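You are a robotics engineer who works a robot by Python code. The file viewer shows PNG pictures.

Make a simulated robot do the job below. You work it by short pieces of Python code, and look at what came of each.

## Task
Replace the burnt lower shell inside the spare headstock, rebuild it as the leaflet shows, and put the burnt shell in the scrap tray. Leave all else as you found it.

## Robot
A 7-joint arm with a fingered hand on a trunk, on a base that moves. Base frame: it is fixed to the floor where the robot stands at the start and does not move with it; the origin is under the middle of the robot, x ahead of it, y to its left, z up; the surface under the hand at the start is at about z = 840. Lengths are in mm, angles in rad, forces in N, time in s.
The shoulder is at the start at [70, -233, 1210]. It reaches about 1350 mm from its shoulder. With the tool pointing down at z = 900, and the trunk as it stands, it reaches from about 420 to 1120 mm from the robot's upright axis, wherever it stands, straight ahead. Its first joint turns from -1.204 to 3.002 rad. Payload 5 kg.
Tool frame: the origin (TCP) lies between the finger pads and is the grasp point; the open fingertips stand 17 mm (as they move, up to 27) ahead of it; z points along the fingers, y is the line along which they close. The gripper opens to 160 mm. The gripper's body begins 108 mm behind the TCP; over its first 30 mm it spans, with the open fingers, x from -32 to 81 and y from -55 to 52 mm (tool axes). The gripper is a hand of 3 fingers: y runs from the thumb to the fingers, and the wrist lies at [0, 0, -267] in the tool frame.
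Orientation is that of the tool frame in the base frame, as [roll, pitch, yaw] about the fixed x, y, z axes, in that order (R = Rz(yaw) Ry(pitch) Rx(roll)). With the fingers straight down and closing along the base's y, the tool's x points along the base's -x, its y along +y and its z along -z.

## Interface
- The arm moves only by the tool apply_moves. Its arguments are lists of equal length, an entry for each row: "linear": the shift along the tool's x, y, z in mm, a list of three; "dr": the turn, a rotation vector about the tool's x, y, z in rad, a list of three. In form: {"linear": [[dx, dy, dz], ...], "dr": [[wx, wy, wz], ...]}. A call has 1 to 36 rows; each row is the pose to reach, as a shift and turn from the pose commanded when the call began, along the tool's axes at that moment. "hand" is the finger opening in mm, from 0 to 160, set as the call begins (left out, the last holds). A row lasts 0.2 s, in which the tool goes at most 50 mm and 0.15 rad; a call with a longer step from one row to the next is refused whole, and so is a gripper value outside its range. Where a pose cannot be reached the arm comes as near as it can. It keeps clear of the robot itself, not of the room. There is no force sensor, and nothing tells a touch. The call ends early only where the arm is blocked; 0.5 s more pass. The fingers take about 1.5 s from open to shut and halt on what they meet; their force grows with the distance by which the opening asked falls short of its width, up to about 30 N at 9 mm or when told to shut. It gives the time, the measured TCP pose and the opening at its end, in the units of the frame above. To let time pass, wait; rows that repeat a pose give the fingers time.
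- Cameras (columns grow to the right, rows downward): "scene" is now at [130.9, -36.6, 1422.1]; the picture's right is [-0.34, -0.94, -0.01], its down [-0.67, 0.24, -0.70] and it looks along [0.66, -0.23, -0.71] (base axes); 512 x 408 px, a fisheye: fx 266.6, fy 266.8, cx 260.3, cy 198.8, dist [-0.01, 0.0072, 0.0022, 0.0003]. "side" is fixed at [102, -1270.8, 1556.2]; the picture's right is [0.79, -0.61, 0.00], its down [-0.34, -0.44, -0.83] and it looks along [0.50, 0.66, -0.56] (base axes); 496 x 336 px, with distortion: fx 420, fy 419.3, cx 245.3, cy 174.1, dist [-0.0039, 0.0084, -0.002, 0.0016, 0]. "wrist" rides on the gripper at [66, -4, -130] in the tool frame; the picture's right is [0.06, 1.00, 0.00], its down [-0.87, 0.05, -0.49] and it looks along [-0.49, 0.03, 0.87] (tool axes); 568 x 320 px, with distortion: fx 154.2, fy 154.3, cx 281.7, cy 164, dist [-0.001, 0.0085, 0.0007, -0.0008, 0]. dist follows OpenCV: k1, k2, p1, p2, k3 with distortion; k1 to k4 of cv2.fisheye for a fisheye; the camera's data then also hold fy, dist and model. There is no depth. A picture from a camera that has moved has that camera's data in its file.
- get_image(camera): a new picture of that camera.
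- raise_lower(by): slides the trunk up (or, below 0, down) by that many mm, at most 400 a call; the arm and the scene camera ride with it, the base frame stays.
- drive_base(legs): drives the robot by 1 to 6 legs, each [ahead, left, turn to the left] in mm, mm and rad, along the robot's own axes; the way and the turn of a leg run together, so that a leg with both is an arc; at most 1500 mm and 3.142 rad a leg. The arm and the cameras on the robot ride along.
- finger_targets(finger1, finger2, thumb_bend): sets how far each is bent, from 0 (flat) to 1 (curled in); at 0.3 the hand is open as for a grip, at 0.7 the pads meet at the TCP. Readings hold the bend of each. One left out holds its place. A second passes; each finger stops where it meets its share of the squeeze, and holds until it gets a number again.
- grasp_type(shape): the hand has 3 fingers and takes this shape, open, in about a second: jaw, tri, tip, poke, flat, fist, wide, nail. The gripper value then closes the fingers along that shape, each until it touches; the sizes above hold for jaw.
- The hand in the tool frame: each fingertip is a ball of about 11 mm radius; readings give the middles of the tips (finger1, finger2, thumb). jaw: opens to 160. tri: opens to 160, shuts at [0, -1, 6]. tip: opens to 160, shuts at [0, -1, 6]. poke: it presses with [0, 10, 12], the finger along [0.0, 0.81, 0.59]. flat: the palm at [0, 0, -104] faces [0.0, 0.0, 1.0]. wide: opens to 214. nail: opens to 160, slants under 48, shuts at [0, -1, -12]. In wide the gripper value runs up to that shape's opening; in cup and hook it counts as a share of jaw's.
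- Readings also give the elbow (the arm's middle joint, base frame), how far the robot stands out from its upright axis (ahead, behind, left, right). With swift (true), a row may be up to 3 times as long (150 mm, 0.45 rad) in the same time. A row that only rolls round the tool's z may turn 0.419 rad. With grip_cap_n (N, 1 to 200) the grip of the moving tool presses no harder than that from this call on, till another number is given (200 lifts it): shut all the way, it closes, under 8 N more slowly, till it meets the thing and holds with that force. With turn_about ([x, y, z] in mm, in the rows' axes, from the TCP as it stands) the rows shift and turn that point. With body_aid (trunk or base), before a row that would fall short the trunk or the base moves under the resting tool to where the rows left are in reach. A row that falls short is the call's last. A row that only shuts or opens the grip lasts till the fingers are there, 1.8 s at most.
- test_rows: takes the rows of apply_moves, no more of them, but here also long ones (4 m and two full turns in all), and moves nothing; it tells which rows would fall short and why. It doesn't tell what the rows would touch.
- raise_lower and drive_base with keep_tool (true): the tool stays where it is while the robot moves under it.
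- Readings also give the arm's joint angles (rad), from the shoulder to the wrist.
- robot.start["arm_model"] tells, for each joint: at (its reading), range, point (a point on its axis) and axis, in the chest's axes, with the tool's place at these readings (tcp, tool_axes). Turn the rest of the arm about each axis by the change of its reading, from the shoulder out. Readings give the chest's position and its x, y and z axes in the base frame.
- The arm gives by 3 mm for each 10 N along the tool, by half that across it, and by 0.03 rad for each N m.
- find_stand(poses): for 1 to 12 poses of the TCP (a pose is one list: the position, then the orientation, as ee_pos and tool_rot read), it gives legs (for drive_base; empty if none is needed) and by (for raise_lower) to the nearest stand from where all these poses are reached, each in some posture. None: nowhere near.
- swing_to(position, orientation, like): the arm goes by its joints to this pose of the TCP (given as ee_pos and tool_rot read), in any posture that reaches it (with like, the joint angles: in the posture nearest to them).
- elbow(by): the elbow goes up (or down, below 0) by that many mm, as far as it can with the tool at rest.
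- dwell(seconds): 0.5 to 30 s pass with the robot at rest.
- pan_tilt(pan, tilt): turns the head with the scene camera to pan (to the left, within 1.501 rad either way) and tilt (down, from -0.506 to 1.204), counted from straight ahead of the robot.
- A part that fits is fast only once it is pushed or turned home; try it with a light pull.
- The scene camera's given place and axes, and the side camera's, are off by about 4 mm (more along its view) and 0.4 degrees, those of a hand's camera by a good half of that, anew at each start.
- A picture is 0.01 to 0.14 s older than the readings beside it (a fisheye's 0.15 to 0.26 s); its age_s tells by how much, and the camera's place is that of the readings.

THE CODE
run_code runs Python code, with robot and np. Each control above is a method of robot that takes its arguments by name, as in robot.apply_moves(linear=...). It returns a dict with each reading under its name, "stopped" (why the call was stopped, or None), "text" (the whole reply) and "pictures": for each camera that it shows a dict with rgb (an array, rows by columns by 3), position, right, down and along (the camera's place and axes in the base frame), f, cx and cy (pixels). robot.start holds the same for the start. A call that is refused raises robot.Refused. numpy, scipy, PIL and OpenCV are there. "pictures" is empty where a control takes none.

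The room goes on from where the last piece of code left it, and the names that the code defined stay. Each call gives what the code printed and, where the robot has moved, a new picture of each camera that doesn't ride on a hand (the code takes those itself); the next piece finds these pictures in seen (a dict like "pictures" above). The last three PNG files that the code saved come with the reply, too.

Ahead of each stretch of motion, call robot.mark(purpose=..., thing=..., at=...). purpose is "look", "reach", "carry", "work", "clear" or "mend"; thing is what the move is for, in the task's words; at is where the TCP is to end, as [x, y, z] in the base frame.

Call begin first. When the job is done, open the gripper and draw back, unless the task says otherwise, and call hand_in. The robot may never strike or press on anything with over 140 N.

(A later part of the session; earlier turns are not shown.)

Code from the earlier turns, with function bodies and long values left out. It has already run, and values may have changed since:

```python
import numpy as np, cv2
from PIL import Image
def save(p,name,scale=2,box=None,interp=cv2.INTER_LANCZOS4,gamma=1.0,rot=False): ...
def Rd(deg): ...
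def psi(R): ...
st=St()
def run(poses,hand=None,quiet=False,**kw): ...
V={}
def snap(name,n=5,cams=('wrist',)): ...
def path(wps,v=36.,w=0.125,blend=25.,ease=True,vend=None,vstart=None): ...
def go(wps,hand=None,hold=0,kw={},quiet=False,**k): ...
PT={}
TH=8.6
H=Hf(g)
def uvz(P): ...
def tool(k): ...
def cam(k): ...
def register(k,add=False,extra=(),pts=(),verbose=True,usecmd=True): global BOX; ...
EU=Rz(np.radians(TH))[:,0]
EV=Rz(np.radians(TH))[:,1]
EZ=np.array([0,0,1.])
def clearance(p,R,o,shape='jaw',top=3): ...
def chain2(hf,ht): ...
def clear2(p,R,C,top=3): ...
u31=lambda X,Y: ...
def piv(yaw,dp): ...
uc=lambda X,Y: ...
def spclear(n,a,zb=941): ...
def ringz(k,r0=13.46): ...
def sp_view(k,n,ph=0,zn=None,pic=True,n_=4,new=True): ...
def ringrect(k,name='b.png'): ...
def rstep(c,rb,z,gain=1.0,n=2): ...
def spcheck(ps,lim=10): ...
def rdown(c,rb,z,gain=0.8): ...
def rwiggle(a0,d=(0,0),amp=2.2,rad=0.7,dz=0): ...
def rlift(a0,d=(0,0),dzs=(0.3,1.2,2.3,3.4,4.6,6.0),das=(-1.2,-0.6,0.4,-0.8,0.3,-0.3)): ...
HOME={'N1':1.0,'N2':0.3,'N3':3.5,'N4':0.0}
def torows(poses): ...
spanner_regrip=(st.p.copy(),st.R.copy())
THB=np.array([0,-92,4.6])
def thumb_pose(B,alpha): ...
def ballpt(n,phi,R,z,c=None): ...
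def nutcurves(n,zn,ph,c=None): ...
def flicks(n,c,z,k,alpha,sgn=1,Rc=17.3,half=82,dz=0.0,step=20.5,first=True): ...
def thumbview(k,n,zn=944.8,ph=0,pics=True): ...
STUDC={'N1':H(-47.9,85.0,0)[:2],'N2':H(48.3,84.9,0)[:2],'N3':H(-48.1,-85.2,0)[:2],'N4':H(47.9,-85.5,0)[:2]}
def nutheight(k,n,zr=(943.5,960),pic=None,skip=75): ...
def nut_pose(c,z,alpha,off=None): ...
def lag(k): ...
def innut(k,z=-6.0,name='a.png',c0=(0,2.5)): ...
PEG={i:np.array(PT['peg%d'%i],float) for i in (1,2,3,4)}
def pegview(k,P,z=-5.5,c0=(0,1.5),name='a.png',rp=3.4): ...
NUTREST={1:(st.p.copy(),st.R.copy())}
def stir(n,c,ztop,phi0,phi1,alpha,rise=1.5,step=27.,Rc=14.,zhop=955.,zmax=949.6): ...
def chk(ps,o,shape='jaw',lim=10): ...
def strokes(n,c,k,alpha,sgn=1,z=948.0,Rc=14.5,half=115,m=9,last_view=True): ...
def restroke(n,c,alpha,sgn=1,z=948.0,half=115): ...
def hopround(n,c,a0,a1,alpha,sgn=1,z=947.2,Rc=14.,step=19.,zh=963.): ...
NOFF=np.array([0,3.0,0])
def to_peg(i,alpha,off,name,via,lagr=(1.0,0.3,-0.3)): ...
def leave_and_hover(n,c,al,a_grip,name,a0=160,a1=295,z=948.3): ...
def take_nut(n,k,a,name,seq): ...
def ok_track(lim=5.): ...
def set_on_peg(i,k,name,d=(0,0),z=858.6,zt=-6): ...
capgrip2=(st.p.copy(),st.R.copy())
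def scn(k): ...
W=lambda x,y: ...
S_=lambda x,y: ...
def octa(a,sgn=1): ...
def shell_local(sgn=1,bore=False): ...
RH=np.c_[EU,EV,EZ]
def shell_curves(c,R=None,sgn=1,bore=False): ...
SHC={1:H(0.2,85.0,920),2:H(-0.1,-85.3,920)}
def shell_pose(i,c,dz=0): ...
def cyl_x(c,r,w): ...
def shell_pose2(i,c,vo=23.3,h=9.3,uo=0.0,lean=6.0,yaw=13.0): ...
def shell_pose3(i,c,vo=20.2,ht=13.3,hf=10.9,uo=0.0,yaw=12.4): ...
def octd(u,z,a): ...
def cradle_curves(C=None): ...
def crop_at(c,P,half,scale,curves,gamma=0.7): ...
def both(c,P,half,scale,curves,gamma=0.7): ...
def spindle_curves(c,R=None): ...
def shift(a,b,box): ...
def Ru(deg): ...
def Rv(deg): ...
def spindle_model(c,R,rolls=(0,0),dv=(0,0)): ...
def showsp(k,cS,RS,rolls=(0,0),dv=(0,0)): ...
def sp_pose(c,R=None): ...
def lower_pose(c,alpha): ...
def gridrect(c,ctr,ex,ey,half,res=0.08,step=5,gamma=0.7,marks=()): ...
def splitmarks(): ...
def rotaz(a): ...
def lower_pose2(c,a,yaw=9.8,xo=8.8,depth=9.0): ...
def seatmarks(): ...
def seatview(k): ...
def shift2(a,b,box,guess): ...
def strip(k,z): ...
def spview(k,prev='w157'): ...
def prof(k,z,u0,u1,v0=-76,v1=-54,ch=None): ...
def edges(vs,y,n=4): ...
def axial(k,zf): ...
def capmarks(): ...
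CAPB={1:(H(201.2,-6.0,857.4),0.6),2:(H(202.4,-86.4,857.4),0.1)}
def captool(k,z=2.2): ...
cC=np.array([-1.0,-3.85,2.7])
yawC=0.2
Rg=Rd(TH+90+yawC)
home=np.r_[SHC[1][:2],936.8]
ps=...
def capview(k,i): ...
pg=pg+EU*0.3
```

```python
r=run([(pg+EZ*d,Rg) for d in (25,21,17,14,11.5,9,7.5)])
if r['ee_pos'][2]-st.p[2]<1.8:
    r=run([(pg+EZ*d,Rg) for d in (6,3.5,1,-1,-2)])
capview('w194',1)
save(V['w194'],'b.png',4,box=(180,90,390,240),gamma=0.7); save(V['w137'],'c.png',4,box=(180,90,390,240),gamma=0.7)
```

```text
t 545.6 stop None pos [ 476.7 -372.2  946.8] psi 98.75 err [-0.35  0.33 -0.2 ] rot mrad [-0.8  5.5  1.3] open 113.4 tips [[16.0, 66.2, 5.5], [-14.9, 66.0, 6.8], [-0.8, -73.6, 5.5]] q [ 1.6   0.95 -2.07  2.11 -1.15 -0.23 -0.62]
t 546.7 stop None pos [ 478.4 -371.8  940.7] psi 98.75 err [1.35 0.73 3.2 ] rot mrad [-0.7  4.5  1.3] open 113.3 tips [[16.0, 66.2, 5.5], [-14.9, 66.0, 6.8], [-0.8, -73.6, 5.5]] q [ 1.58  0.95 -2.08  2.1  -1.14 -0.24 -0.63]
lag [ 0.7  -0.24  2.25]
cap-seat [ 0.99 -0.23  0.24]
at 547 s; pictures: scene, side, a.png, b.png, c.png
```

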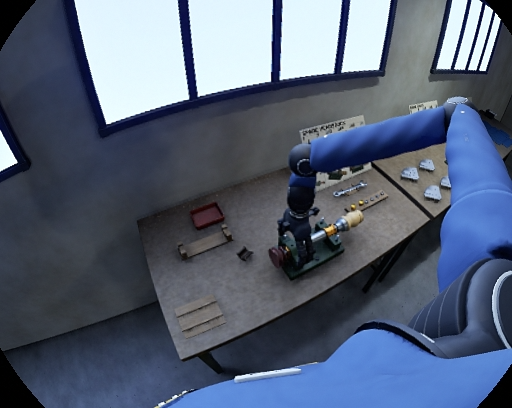

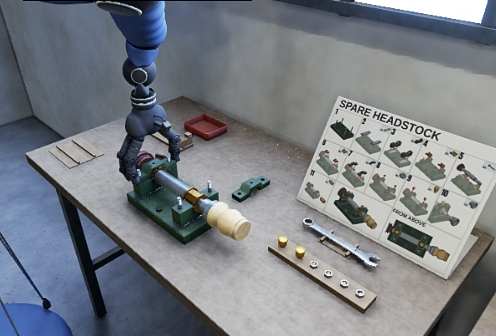

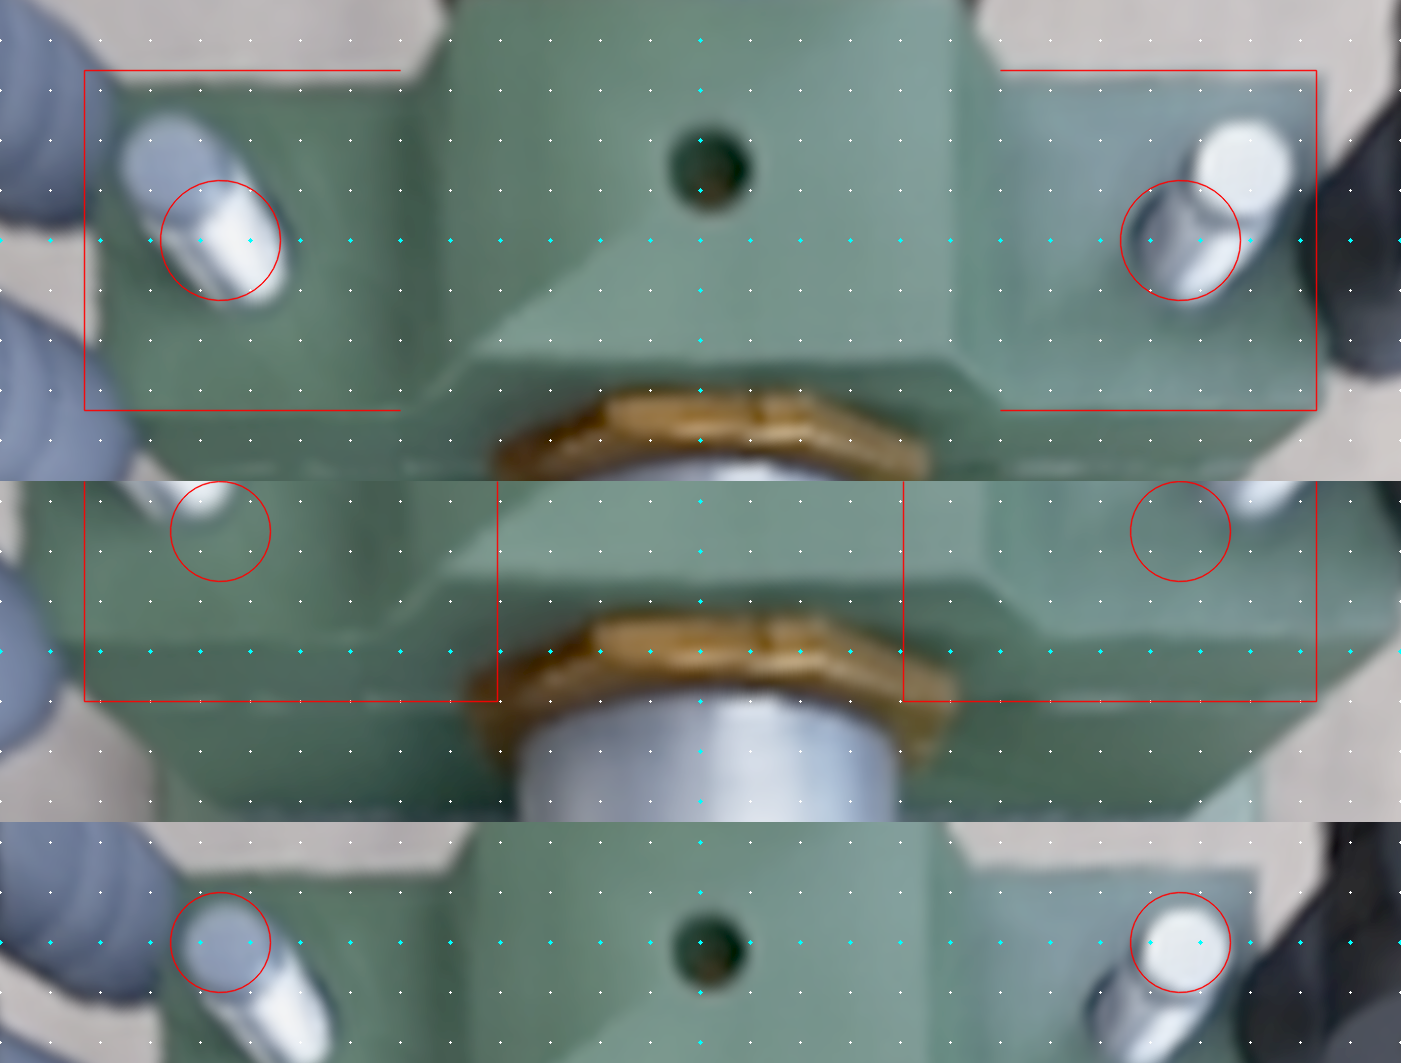

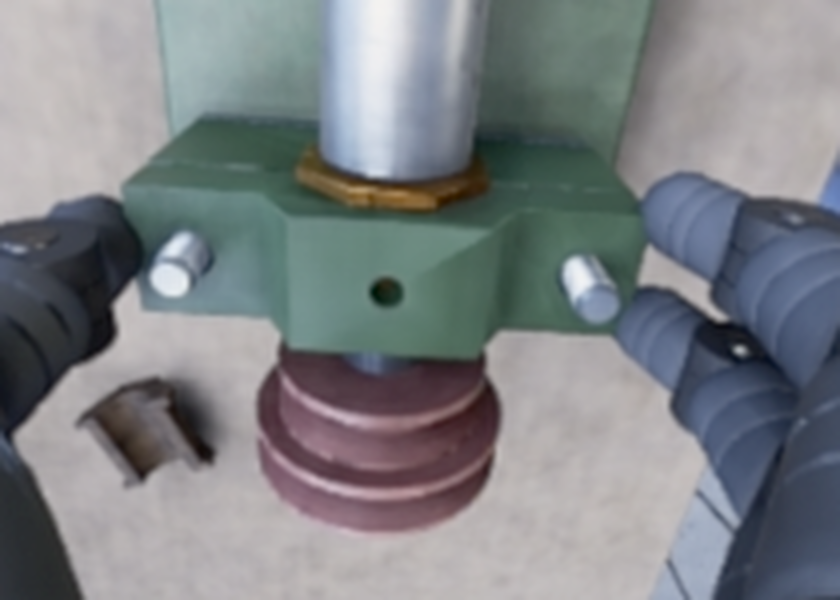

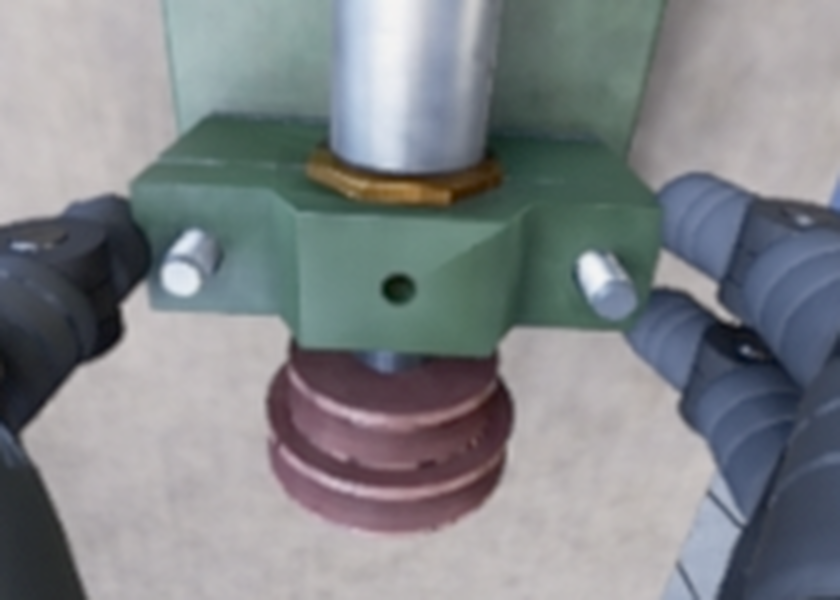

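```python
robot.mark(purpose="clear",thing="rear cap",at=list(st.p+EZ*45))
r=run([(st.p+EZ*2,st.R)],hand=142,quiet=True)
Rg=Rd(TH+90+0.1); pg=np.r_[CAPB[2][0][:2],859.6]-EU*1.2+EV*0.4
robot.mark(purpose="reach",thing="front cap",at=list(pg))
p0=st.p.copy()
ps=path([(p0+EZ*50,st.R),(H(185,-72,975),Rg),(pg+EZ*60,Rg),(pg,Rg)],v=38,blend=30,vstart=[0.25,0.6],vend=[0.7,0.45,0.25,0.12,0.05]); print(len(ps),[uvz(p).round(0).tolist() for p,R in ps])
r=run(ps)
snap('w195',6); print(lag('w195')@RH)
Image.fromarray(np.vstack([captool('w195',tool('w195')[0][2]-857.2)])).save('a.png')
```

```text
16 [[-3.0, 84.0, 948.0], [-3.0, 84.0, 969.0], [15.0, 69.0, 988.0], [42.0, 47.0, 986.0], [69.0, 24.0, 984.0], [96.0, 2.0, 982.0], [123.0, -20.0, 980.0], [149.0, -42.0, 978.0], [176.0, -64.0, 973.0], [193.0, -79.0, 948.0], [200.0, -85.0, 914.0], [201.0, -86.0, 890.0], [201.0, -86.0, 874.0], [201.0, -86.0, 866.0], [201.0, -86.0, 861.0], [201.0, -86.0, 860.0]]
t 551.0 stop None pos [ 705.4 -511.2  860.3] psi 98.58 err [ 1.56 -0.61  0.7 ] rot mrad [3.9 1.2 0. ] open 142.0 tips [[14.5, 81.9, 6.5], [-14.5, 81.4, 5.4], [0.3, -82.3, 4.6]] q [ 1.5   0.81 -2.09  1.4  -1.    0.04 -1.11]
[ 0.98 -0.4   0.35]
at 551 s; pictures: scene, side, a.png
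```

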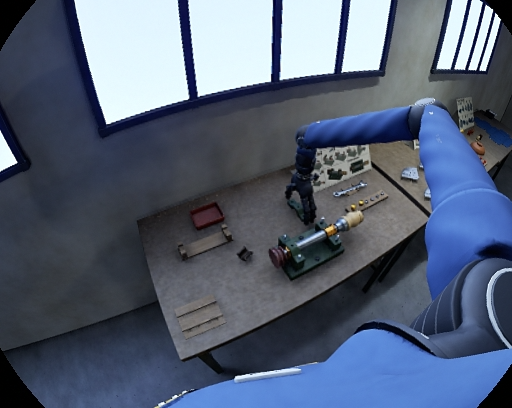

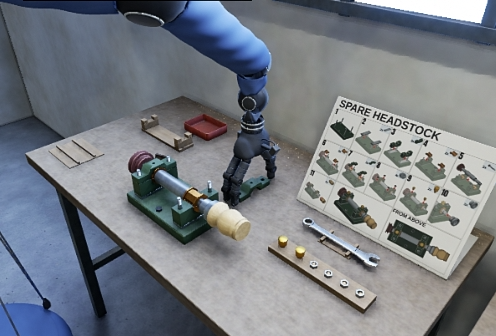

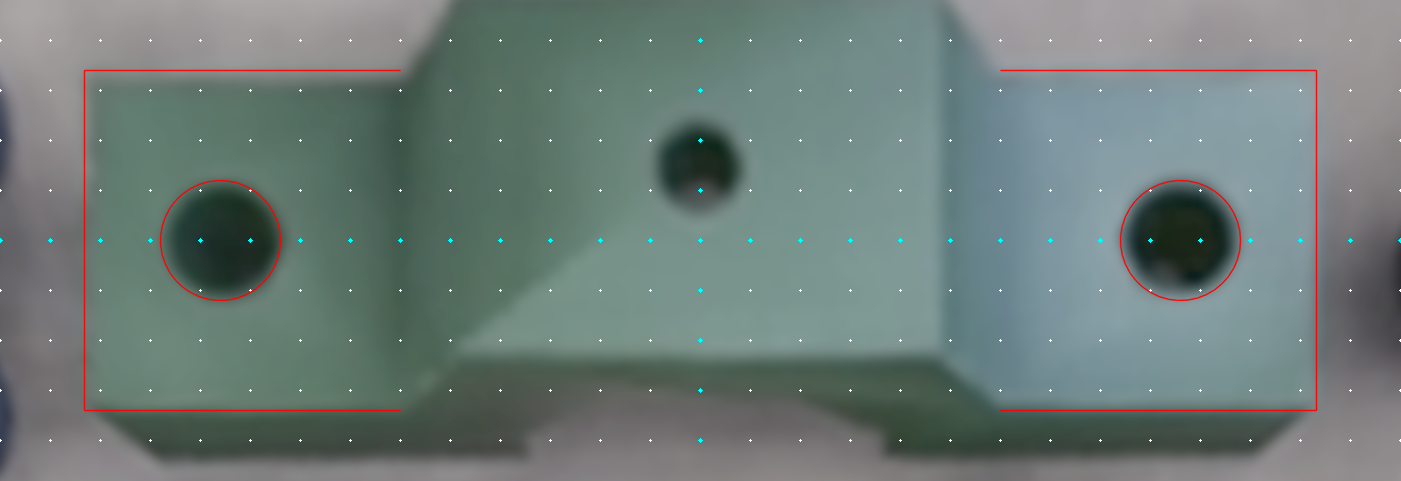

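```python
r=run([(pg,Rg)],hand=100,grip_cap_n=30)
robot.mark(purpose="carry",thing="front cap",at=list(capgrip2[0]))
r=go([(pg+EZ*25,Rg)],v=10,vstart=[0.2,0.5],vend=[0.7])
snap('w196',6); print(lag('w196'))
Image.fromarray(np.vstack([captool('w196',2.7)])).save('a.png')
```

```text
t 552.3 stop None pos [ 705.1 -511.5  860.3] psi 98.58 err [ 1.26 -0.91  0.7 ] rot mrad [4. 0. 0.] open 115.8 tips [[14.8, 66.7, 6.8], [-15.1, 66.6, 5.4], [-0.2, -73.0, 4.7]] q [ 1.5   0.81 -2.09  1.4  -1.    0.04 -1.11]
t 553.8 stop None pos [ 704.7 -511.3  884.2] psi 98.58 err [ 0.86 -0.71 -0.4 ] rot mrad [3.9 1.2 0. ] open 114.4 tips [[14.8, 66.7, 6.8], [-15.1, 66.6, 5.4], [-0.2, -73.0, 4.7]] q [ 1.53  0.83 -2.08  1.43 -1.03  0.04 -1.1 ]
[ 0.34 -1.01 -0.59]
at 554 s; pictures: scene, side, a.png
```

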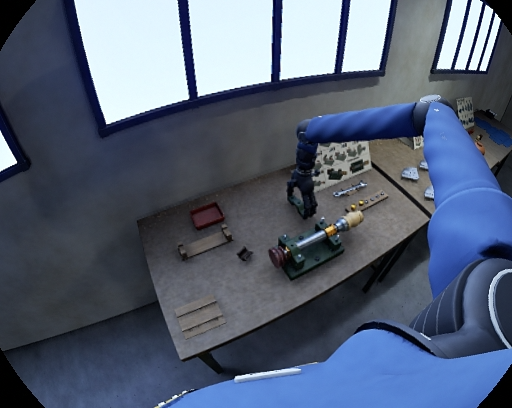

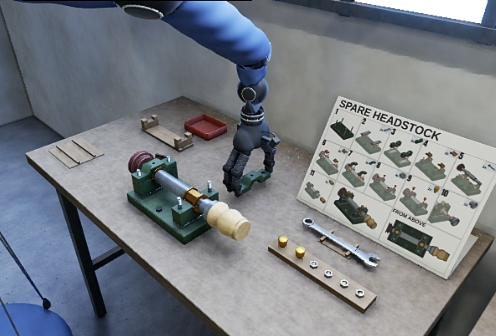

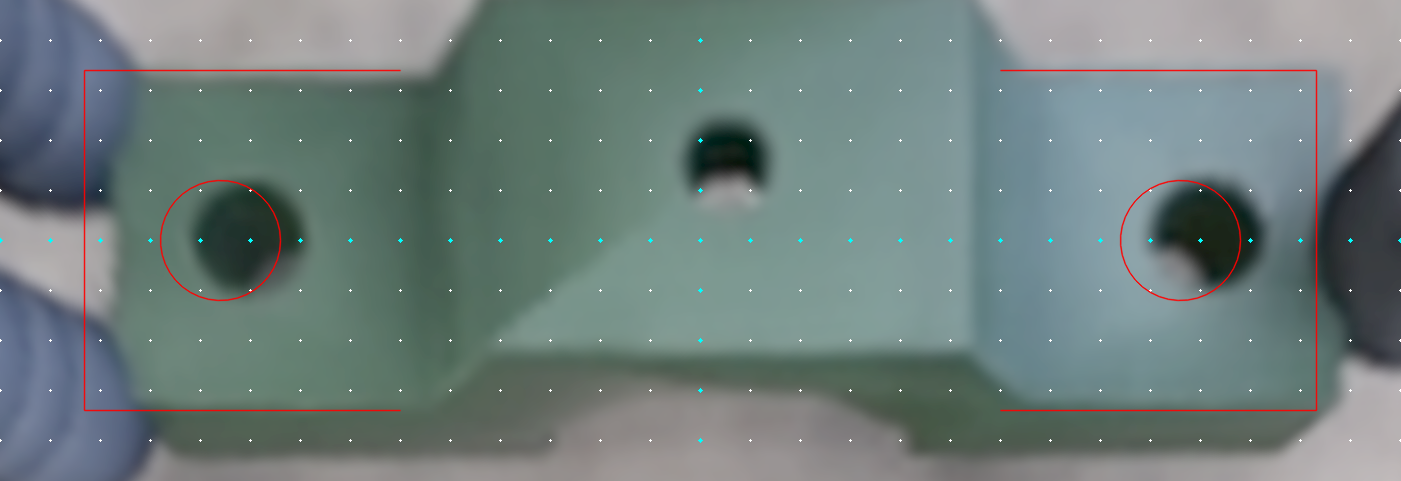

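```python
cC=np.array([-0.3,-2.9,2.7]); yawC=-0.1
Rg=Rd(TH+90+yawC); home=np.r_[SHC[2][:2],936.8]; pg=home-Rg@cC
ps=path([(H(192,-86,975),Rg),(pg+EZ*56+EU*15,Rg),(pg+EZ*34.5,Rg)],v=34,blend=35,vstart=[0.3,0.7],vend=[0.7,0.45,0.28,0.15,0.06]); print(len(ps),[uvz(p).round(0).tolist() for p,R in ps])
r=run(ps)
capview('w197',2)
```

```text
13 [[200.0, -86.0, 894.0], [198.0, -86.0, 917.0], [194.0, -86.0, 950.0], [173.0, -86.0, 975.0], [141.0, -86.0, 981.0], [108.0, -86.0, 985.0], [75.0, -86.0, 988.0], [43.0, -86.0, 992.0], [20.0, -86.0, 994.0], [7.0, -86.0, 987.0], [2.0, -86.0, 980.0], [-1.0, -86.0, 976.0], [-2.0, -86.0, 974.0]]
t 556.7 stop None pos [ 502.6 -542.1  974.4] psi 98.47 err [ 0.2  -1.89  0.4 ] rot mrad [3.9 1.2 1.5] open 114.5 tips [[14.8, 66.7, 6.8], [-15.1, 66.6, 5.4], [-0.2, -73.0, 4.7]] q [ 1.69  1.19 -2.1   1.97 -1.17 -0.12 -0.98]
lag [-0.43 -1.55 -0.45]
cap-seat [-0.43 -1.54 34.04]
at 557 s; pictures: scene, side, a.png, b.png
```

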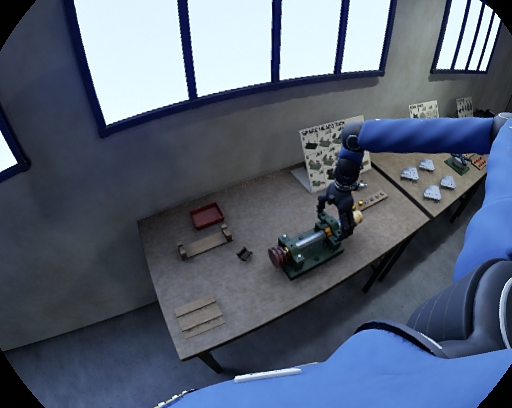

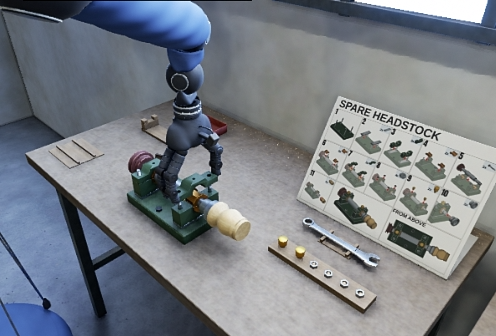

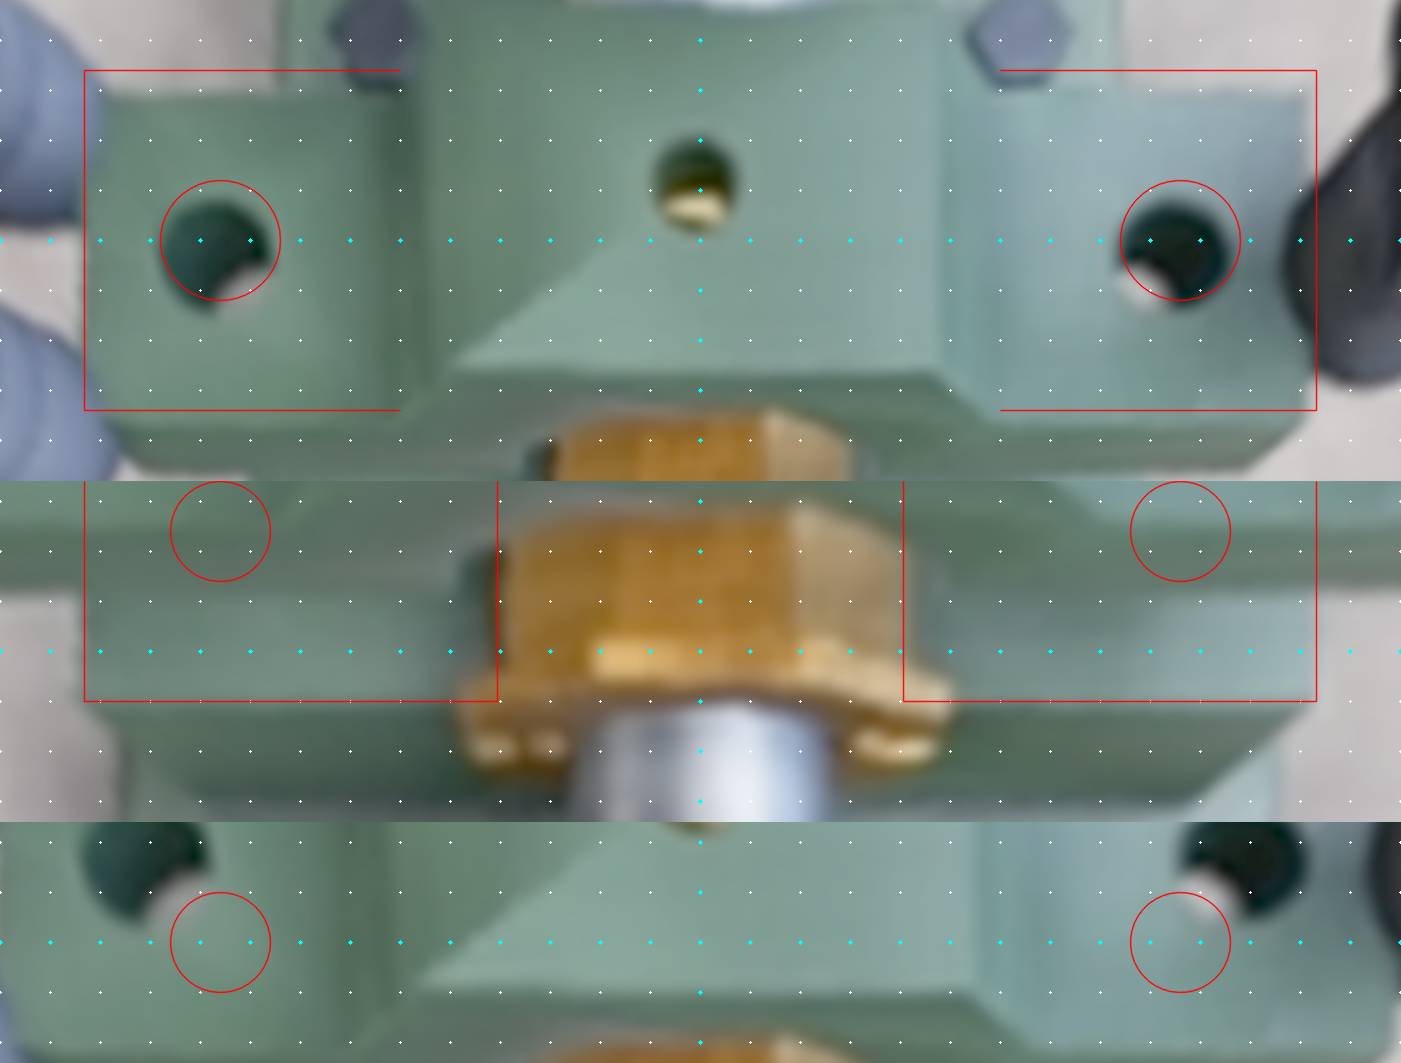

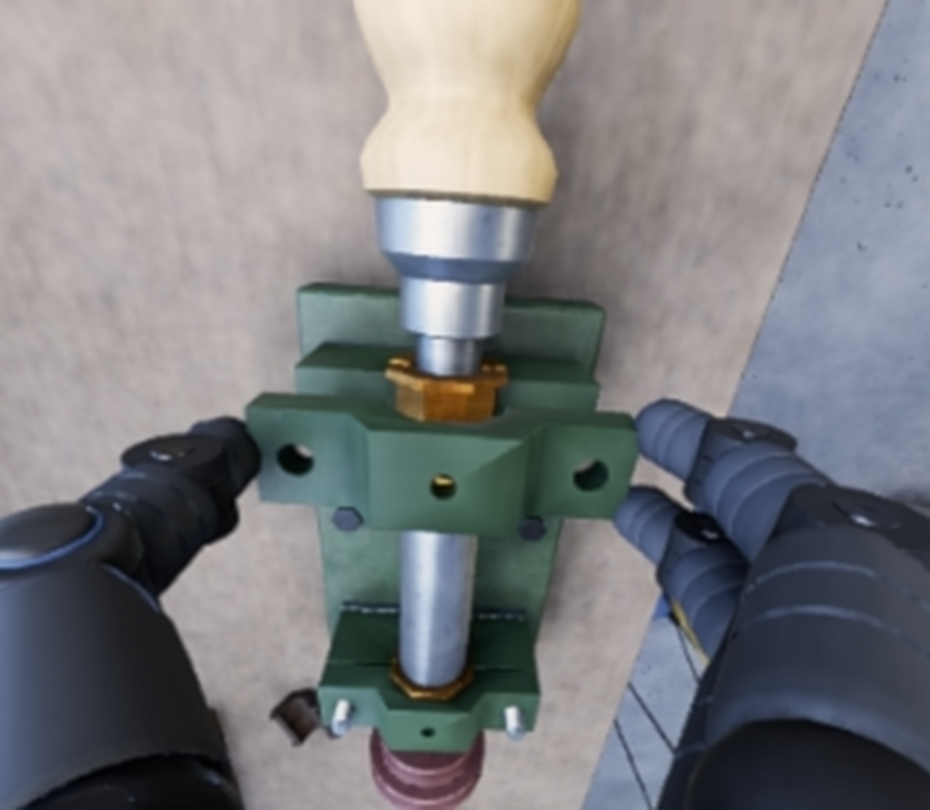

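```python
pg=pg+EU*0.2+EV*0.2
r=run([(pg+EZ*d,Rg) for d in (33.5,32.3,31,29.5,28,27)])
if r['ee_pos'][2]-st.p[2]<1.8:
    r=run([(pg+EZ*d,Rg) for d in (25,21,17,14,11.5,9,7.5)])
    if r['ee_pos'][2]-st.p[2]<1.8:
        r=run([(pg+EZ*d,Rg) for d in (6,3.5,1,-1,-2)])
capview('w198',2)
save(V['w198'],'b.png',4,box=(180,90,390,240),gamma=0.7); save(V['w130'],'c.png',4,box=(180,90,390,240),gamma=0.7)
```

```text
t 558.2 stop None pos [ 502.7 -540.   966.9] psi 98.47 err [ 0.13 -0.02  0.4 ] rot mrad [3.9 1.2 1.5] open 114.5 tips [[14.8, 66.7, 6.8], [-15.1, 66.6, 5.4], [-0.2, -73.0, 4.7]] q [ 1.68  1.19 -2.1   1.97 -1.15 -0.13 -0.98]
t 560.1 stop None pos [ 501.5 -540.   947.3] psi 98.58 err [-1.07 -0.02  0.3 ] rot mrad [3.9 1.2 3.5] open 114.5 tips [[14.8, 66.7, 6.8], [-15.1, 66.6, 5.4], [-0.2, -73.0, 4.7]] q [ 1.65  1.18 -2.11  1.95 -1.12 -0.14 -0.99]
t 561.3 stop None pos [ 502.1 -540.5  940.6] psi 98.58 err [-0.47 -0.52  3.1 ] rot mrad [4.  0.  3.5] open 114.0 tips [[14.8, 66.7, 6.8], [-15.1, 66.6, 5.4], [-0.2, -73.0, 4.7]] q [ 1.63  1.18 -2.11  1.94 -1.11 -0.15 -0.99]
lag [-0.28 -0.45  2.49]
cap-seat [-0.08 -0.24  0.49]
at 561 s; pictures: scene, side, a.png, b.png, c.png
```

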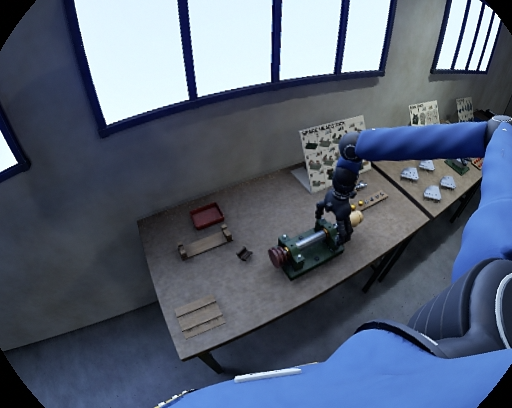

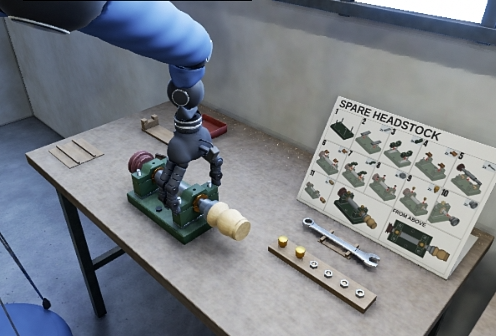

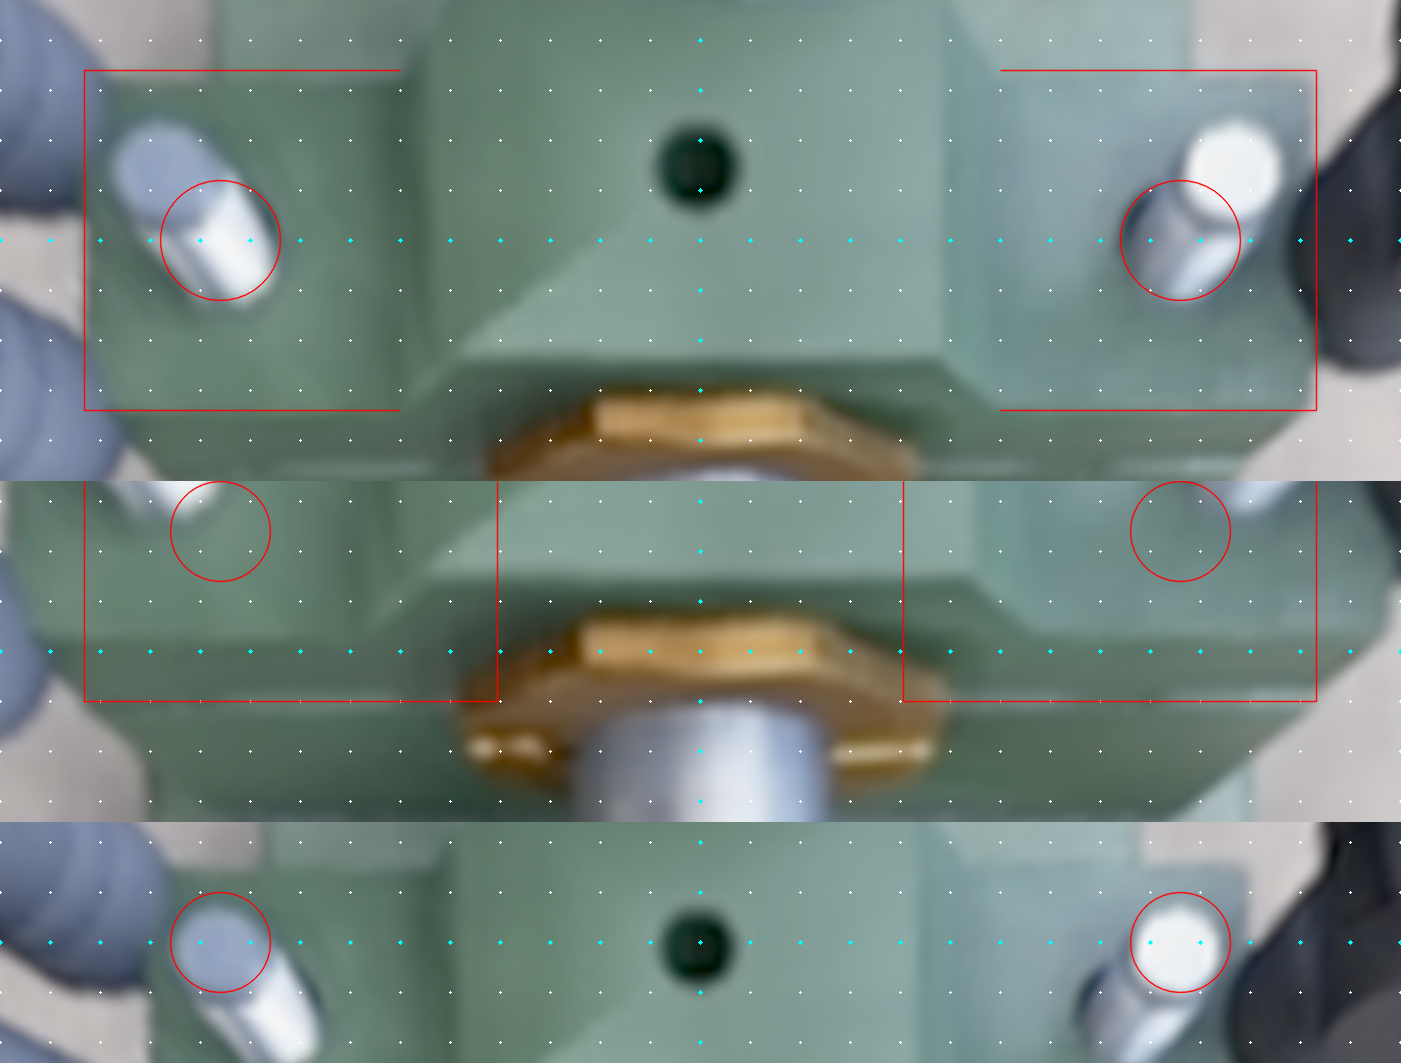

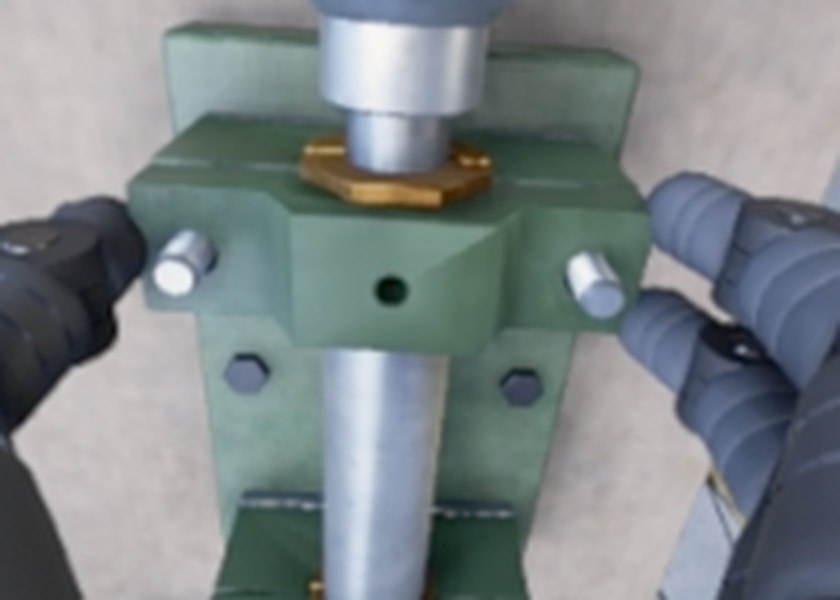

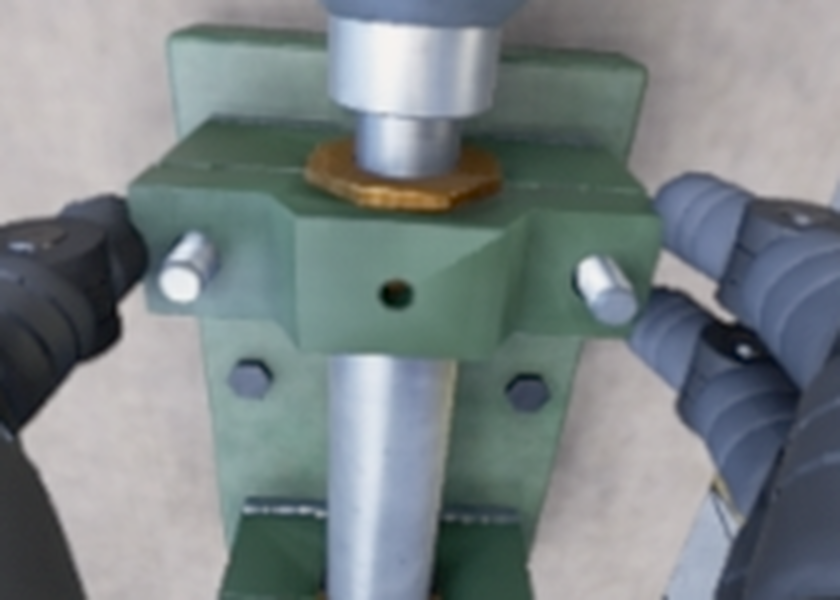

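```python
print({i:uvz(np.r_[PEG[i][:2],0] if len(PEG[i])==2 else PEG[i]).round(1) for i in PEG}); print({i:uvz(NUTREST[i][0] if isinstance(NUTREST[i],tuple) else NUTREST[i]).round(1) for i in NUTREST}, HOME, THB)
```

```text
{1: array([  79.3, -395.8,  861. ]), 2: array([  79.1, -435.7,  861. ]), 3: array([  78.9, -475.6,  861. ]), 4: array([  78.8, -515.4,  861.3])}
{1: array([  79. , -396.2,  858.4]), 2: array([  79.7, -435.5,  859.5]), 3: array([  80.2, -478.7,  860.7]), 4: array([  80.1, -514.4,  858.3])} {'N1': 1.0, 'N2': 0.3, 'N3': 3.5, 'N4': 0.0} [  0.  -92.    4.6]
at 561 s; pictures: none, as the robot has not moved
```

```python
ks=[k for k in V if V[k]['cam']=='wrist' and V[k]['tips'][2][2]<-8 and V[k]['tips'][2][1]>-16.5]
for k in ks: print(k,uvz(tool(k)[0]).round(1),round(psi(V[k]['R'])-TH),V[k]['tips'].round(1).tolist())
print(NOFF)
sel=ks[:12]
ims=[cv2.putText(np.ascontiguousarray(cv2.resize((255*(V[k]['rgb'][110:200,235:335]/255.)**0.7).astype(np.uint8),None,fx=3.5,fy=3.5,interpolation=cv2.INTER_LANCZOS4)),k,(5,20),0,0.7,(255,0,0),2) for k in sel]
while len(ims)%4: ims.append(ims[0]*0)
Image.fromarray(np.vstack([np.hstack(ims[i:i+4]) for i in range(0,len(ims),4)])).save('a.png')
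```

```text
w82 [-46.4 -88.5 944.2] 23 [[14.9, 12.4, -10.8], [-15.2, 10.5, -11.2], [0.3, -13.7, -13.6]]
w83 [-46.5 -88.8 947. ] 23 [[14.9, 12.4, -10.8], [-15.2, 10.5, -11.2], [0.5, -14.0, -12.3]]
w84 [-47.1 -90.  955.6] 23 [[14.8, 10.5, -11.1], [-15.3, 9.9, -12.0], [-0.2, -13.1, -12.4]]
w85 [  83.9 -395.2  891.9] 90 [[14.8, 10.5, -11.1], [-14.9, 10.4, -11.3], [0.4, -14.0, -11.7]]
w86 [  80.1 -396.1  866.5] 90 [[14.0, 11.0, -12.1], [-15.1, 10.6, -12.5], [0.6, -14.9, -12.7]]
w87 [  80.  -396.1  857.8] 90 [[14.0, 11.0, -12.1], [-15.2, 10.5, -10.7], [0.6, -14.9, -12.7]]
w102 [-47.2  82.2 940.5] 12 [[15.0, 13.1, -11.4], [-14.8, 11.9, -12.0], [-0.1, -15.0, -13.7]]
w103 [-46.6  82.5 944.7] 12 [[14.9, 11.9, -12.0], [-14.7, 10.6, -11.2], [-0.5, -14.3, -13.9]]
w104 [-45.6  83.7 947.6] 54 [[14.9, 11.9, -12.0], [-14.8, 11.6, -11.0], [-0.5, -14.3, -13.9]]
w105 [-45.3  85.4 955.9] 90 [[14.5, 12.6, -10.7], [-14.8, 11.6, -11.0], [0.8, -13.7, -13.1]]
w106 [  80.8 -435.8  866.9] 90 [[14.9, 12.0, -12.1], [-14.8, 11.6, -11.0], [0.8, -13.7, -13.1]]
w107 [  80.3 -435.6  859. ] 90 [[15.4, 11.2, -11.2], [-14.8, 11.6, -11.0], [0.8, -13.7, -13.1]]
w114a [ 46.3 -88.5 941.4] -16 [[14.8, 11.2, -12.0], [-14.6, 12.0, -11.7], [0.1, -14.5, -14.3]]
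w114 [ 47.1 -88.6 946.8] 3 [[15.0, 9.9, -12.5], [-15.2, 13.3, -11.2], [0.1, -14.5, -14.3]]
w115 [ 47.3 -88.3 956.9] 28 [[15.0, 9.9, -12.5], [-15.2, 13.3, -11.2], [0.1, -14.5, -14.3]]
w116 [  82.4 -476.4  865.7] 90 [[15.0, 9.9, -12.5], [-15.2, 13.3, -11.2], [-0.3, -14.4, -13.2]]
w117 [  81.2 -477.3  860.6] 90 [[15.0, 9.9, -12.5], [-14.7, 12.1, -10.9], [0.3, -13.9, -13.4]]
w124a [ 48.3  82.1 941.1] -15 [[14.7, 11.3, -11.6], [-14.6, 12.2, -11.8], [0.2, -14.5, -14.3]]
w124 [ 48.5  81.5 946.6] 0 [[14.7, 11.3, -11.6], [-14.9, 11.3, -10.8], [0.2, -14.5, -14.3]]
w125 [ 48.5  81.2 955.6] 6 [[15.0, 10.6, -11.9], [-14.9, 11.3, -10.8], [-0.2, -13.9, -13.3]]
w126 [  82.6 -517.4  864.2] 90 [[15.0, 10.6, -11.9], [-15.1, 11.8, -11.3], [-0.2, -13.9, -13.3]]
w127 [  81.9 -514.8  857.2] 90 [[15.0, 10.6, -11.9], [-15.1, 11.8, -11.3], [-0.2, -13.9, -13.3]]
[0. 3. 0.]
at 561 s; pictures: a.png
```

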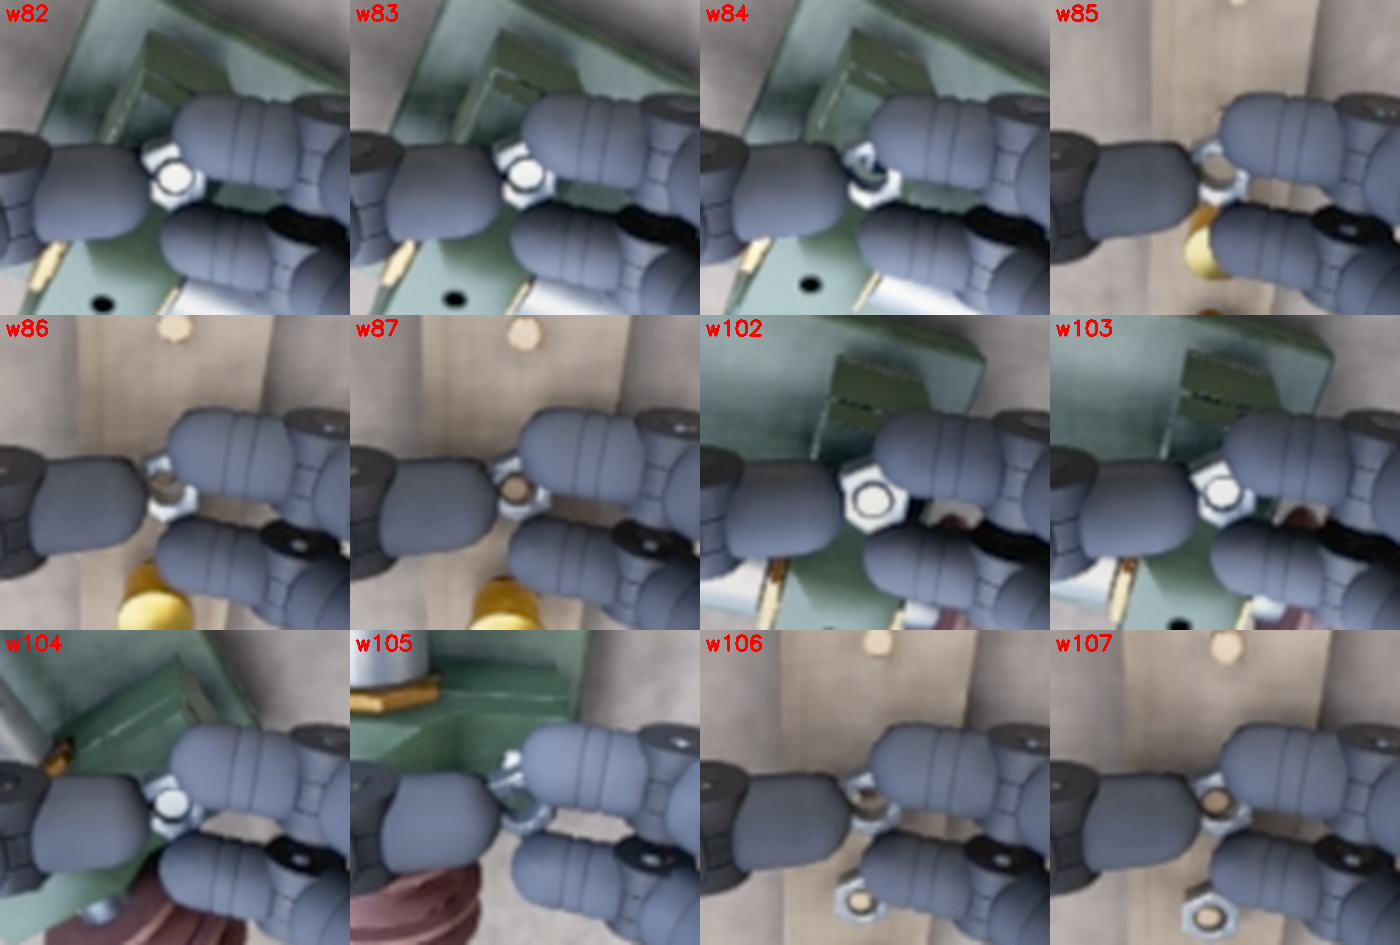

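```python
for n in ('N3','N4'):
    for z in (944,945.5,947):
        print(n,z,[(a,clearance(*nut_pose(STUDC[n],z,a),3,'nail',1)[0][0]) for a in range(-90,211,30)])
print(psi(spanner_regrip[1])-TH, uvz(spanner_regrip[0]), uvz(PT['hole1']),uvz(PT['hole2']))
for k in ('w87','w107','w117','w127','w128'): print(k,uvz(tool(k)[0]).round(1))
```

```text
N3 944 [(-90, -2.2), (-60, -3.1), (-30, -2.5), (0, 2.1), (30, 6.3), (60, -0.8), (90, -1.8), (120, -0.8), (150, 6.2), (180, 2.1), (210, -2.5)]
N3 945.5 [(-90, -0.8), (-60, -1.7), (-30, -1.1), (0, 2.9), (30, 7.1), (60, 0.5), (90, -0.3), (120, 0.5), (150, 7.0), (180, 2.9), (210, -1.1)]
N3 947 [(-90, 0.7), (-60, -0.2), (-30, 0.3), (0, 3.7), (30, 8.1), (60, 1.9), (90, 1.2), (120, 1.9), (150, 8.0), (180, 3.7), (210, 0.3)]
N4 944 [(-90, -1.8), (-60, -0.9), (-30, 6.2), (0, 2.0), (30, -2.6), (60, -3.2), (90, -2.3), (120, -3.2), (150, -2.6), (180, 2.0), (210, 5.9)]
N4 945.5 [(-90, -0.4), (-60, 0.5), (-30, 7.1), (0, 2.8), (30, -1.2), (60, -1.7), (90, -0.8), (120, -1.7), (150, -1.2), (180, 2.8), (210, 6.8)]
N4 947 [(-90, 1.1), (-60, 1.9), (-30, 8.0), (0, 3.6), (30, 0.2), (60, -0.2), (90, 0.7), (120, -0.2), (150, 0.2), (180, 3.6), (210, 7.7)]
-91.38005278848209 [ 186.95 -385.45  852.21] [  79.77 -305.55  856.45] [  79.35 -355.32  856.78]
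w87 [  80.  -396.1  857.8]
w107 [  80.3 -435.6  859. ]
w117 [  81.2 -477.3  860.6]
w127 [  81.9 -514.8  857.2]
w128 [  81.3 -513.6  913.3]
at 561 s; pictures: none, as the robot has not moved
```

```python
r=run([(st.p+EZ*1.2-EV*0.5,st.R),(st.p+EZ*2.2-EV*1.0,st.R)],quiet=True)
robot.mark(purpose="clear",thing="front cap",at=list(st.p+EZ*50))
r=robot.grasp_type(shape='nail'); st.r=r
snap('w199',4)
ph,Rh=nut_pose(PEG[1],872,90,(0,2.5)); ph=ph-np.array([0.8,0.2,0])
robot.mark(purpose="reach",thing="nut",at=list(ph-EZ*12))
p0=st.p.copy()
ps=path([(p0+EZ*52,Rh),(H(70,-360,975),Rh),(ph+EZ*60,Rh),(ph,Rh)],v=42,blend=30,vstart=[0.25,0.6],vend=[0.65,0.35,0.16,0.06])
print(len(ps)); r=run(ps[:2],quiet=True); r=run(ps[2:],hand=22,grip_cap_n=10)
snap('w200',6); register('w200')
def racknut(k,i,z=864.5):
    t=np.linspace(0,2*np.pi,7); tt=np.linspace(0,2*np.pi,40)
    return gridrect(cam(k),np.r_[PEG[i][:2],z],EU,EV,(18,18),res=0.05,step=2,marks=[np.c_[9.8*np.cos(t+np.pi/6),9.8*np.sin(t+np.pi/6)],np.c_[5.3*np.cos(tt),5.3*np.sin(tt)]],gamma=0.8)
Image.fromarray(racknut('w200',1)).save('a.png'); save(V['w200'],'b.png',4,box=(180,20,390,220))
```

```text
15
t 567.0 stop None pos [ 631.2 -835.3  871.9] psi 98.58 err [ 0.53 -0.47 -0.1 ] rot mrad [3.9 1.2 1.8] open 22.7 tips [[14.5, 20.4, -13.0], [-14.6, 19.8, -12.1], [0.2, -23.5, -15.2]] q [ 1.54  1.07 -2.18  1.13 -0.97  0.24 -1.58]
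w200 matches 230 corr [ 0.71  0.02 -0.51 -1.24  0.3  -1.28] res px 0.33 actual-cmd [ 1.07 -0.48 -1.38] [ 1.7  1.9 -0.1]
at 567 s; pictures: scene, side, a.png, b.png
```

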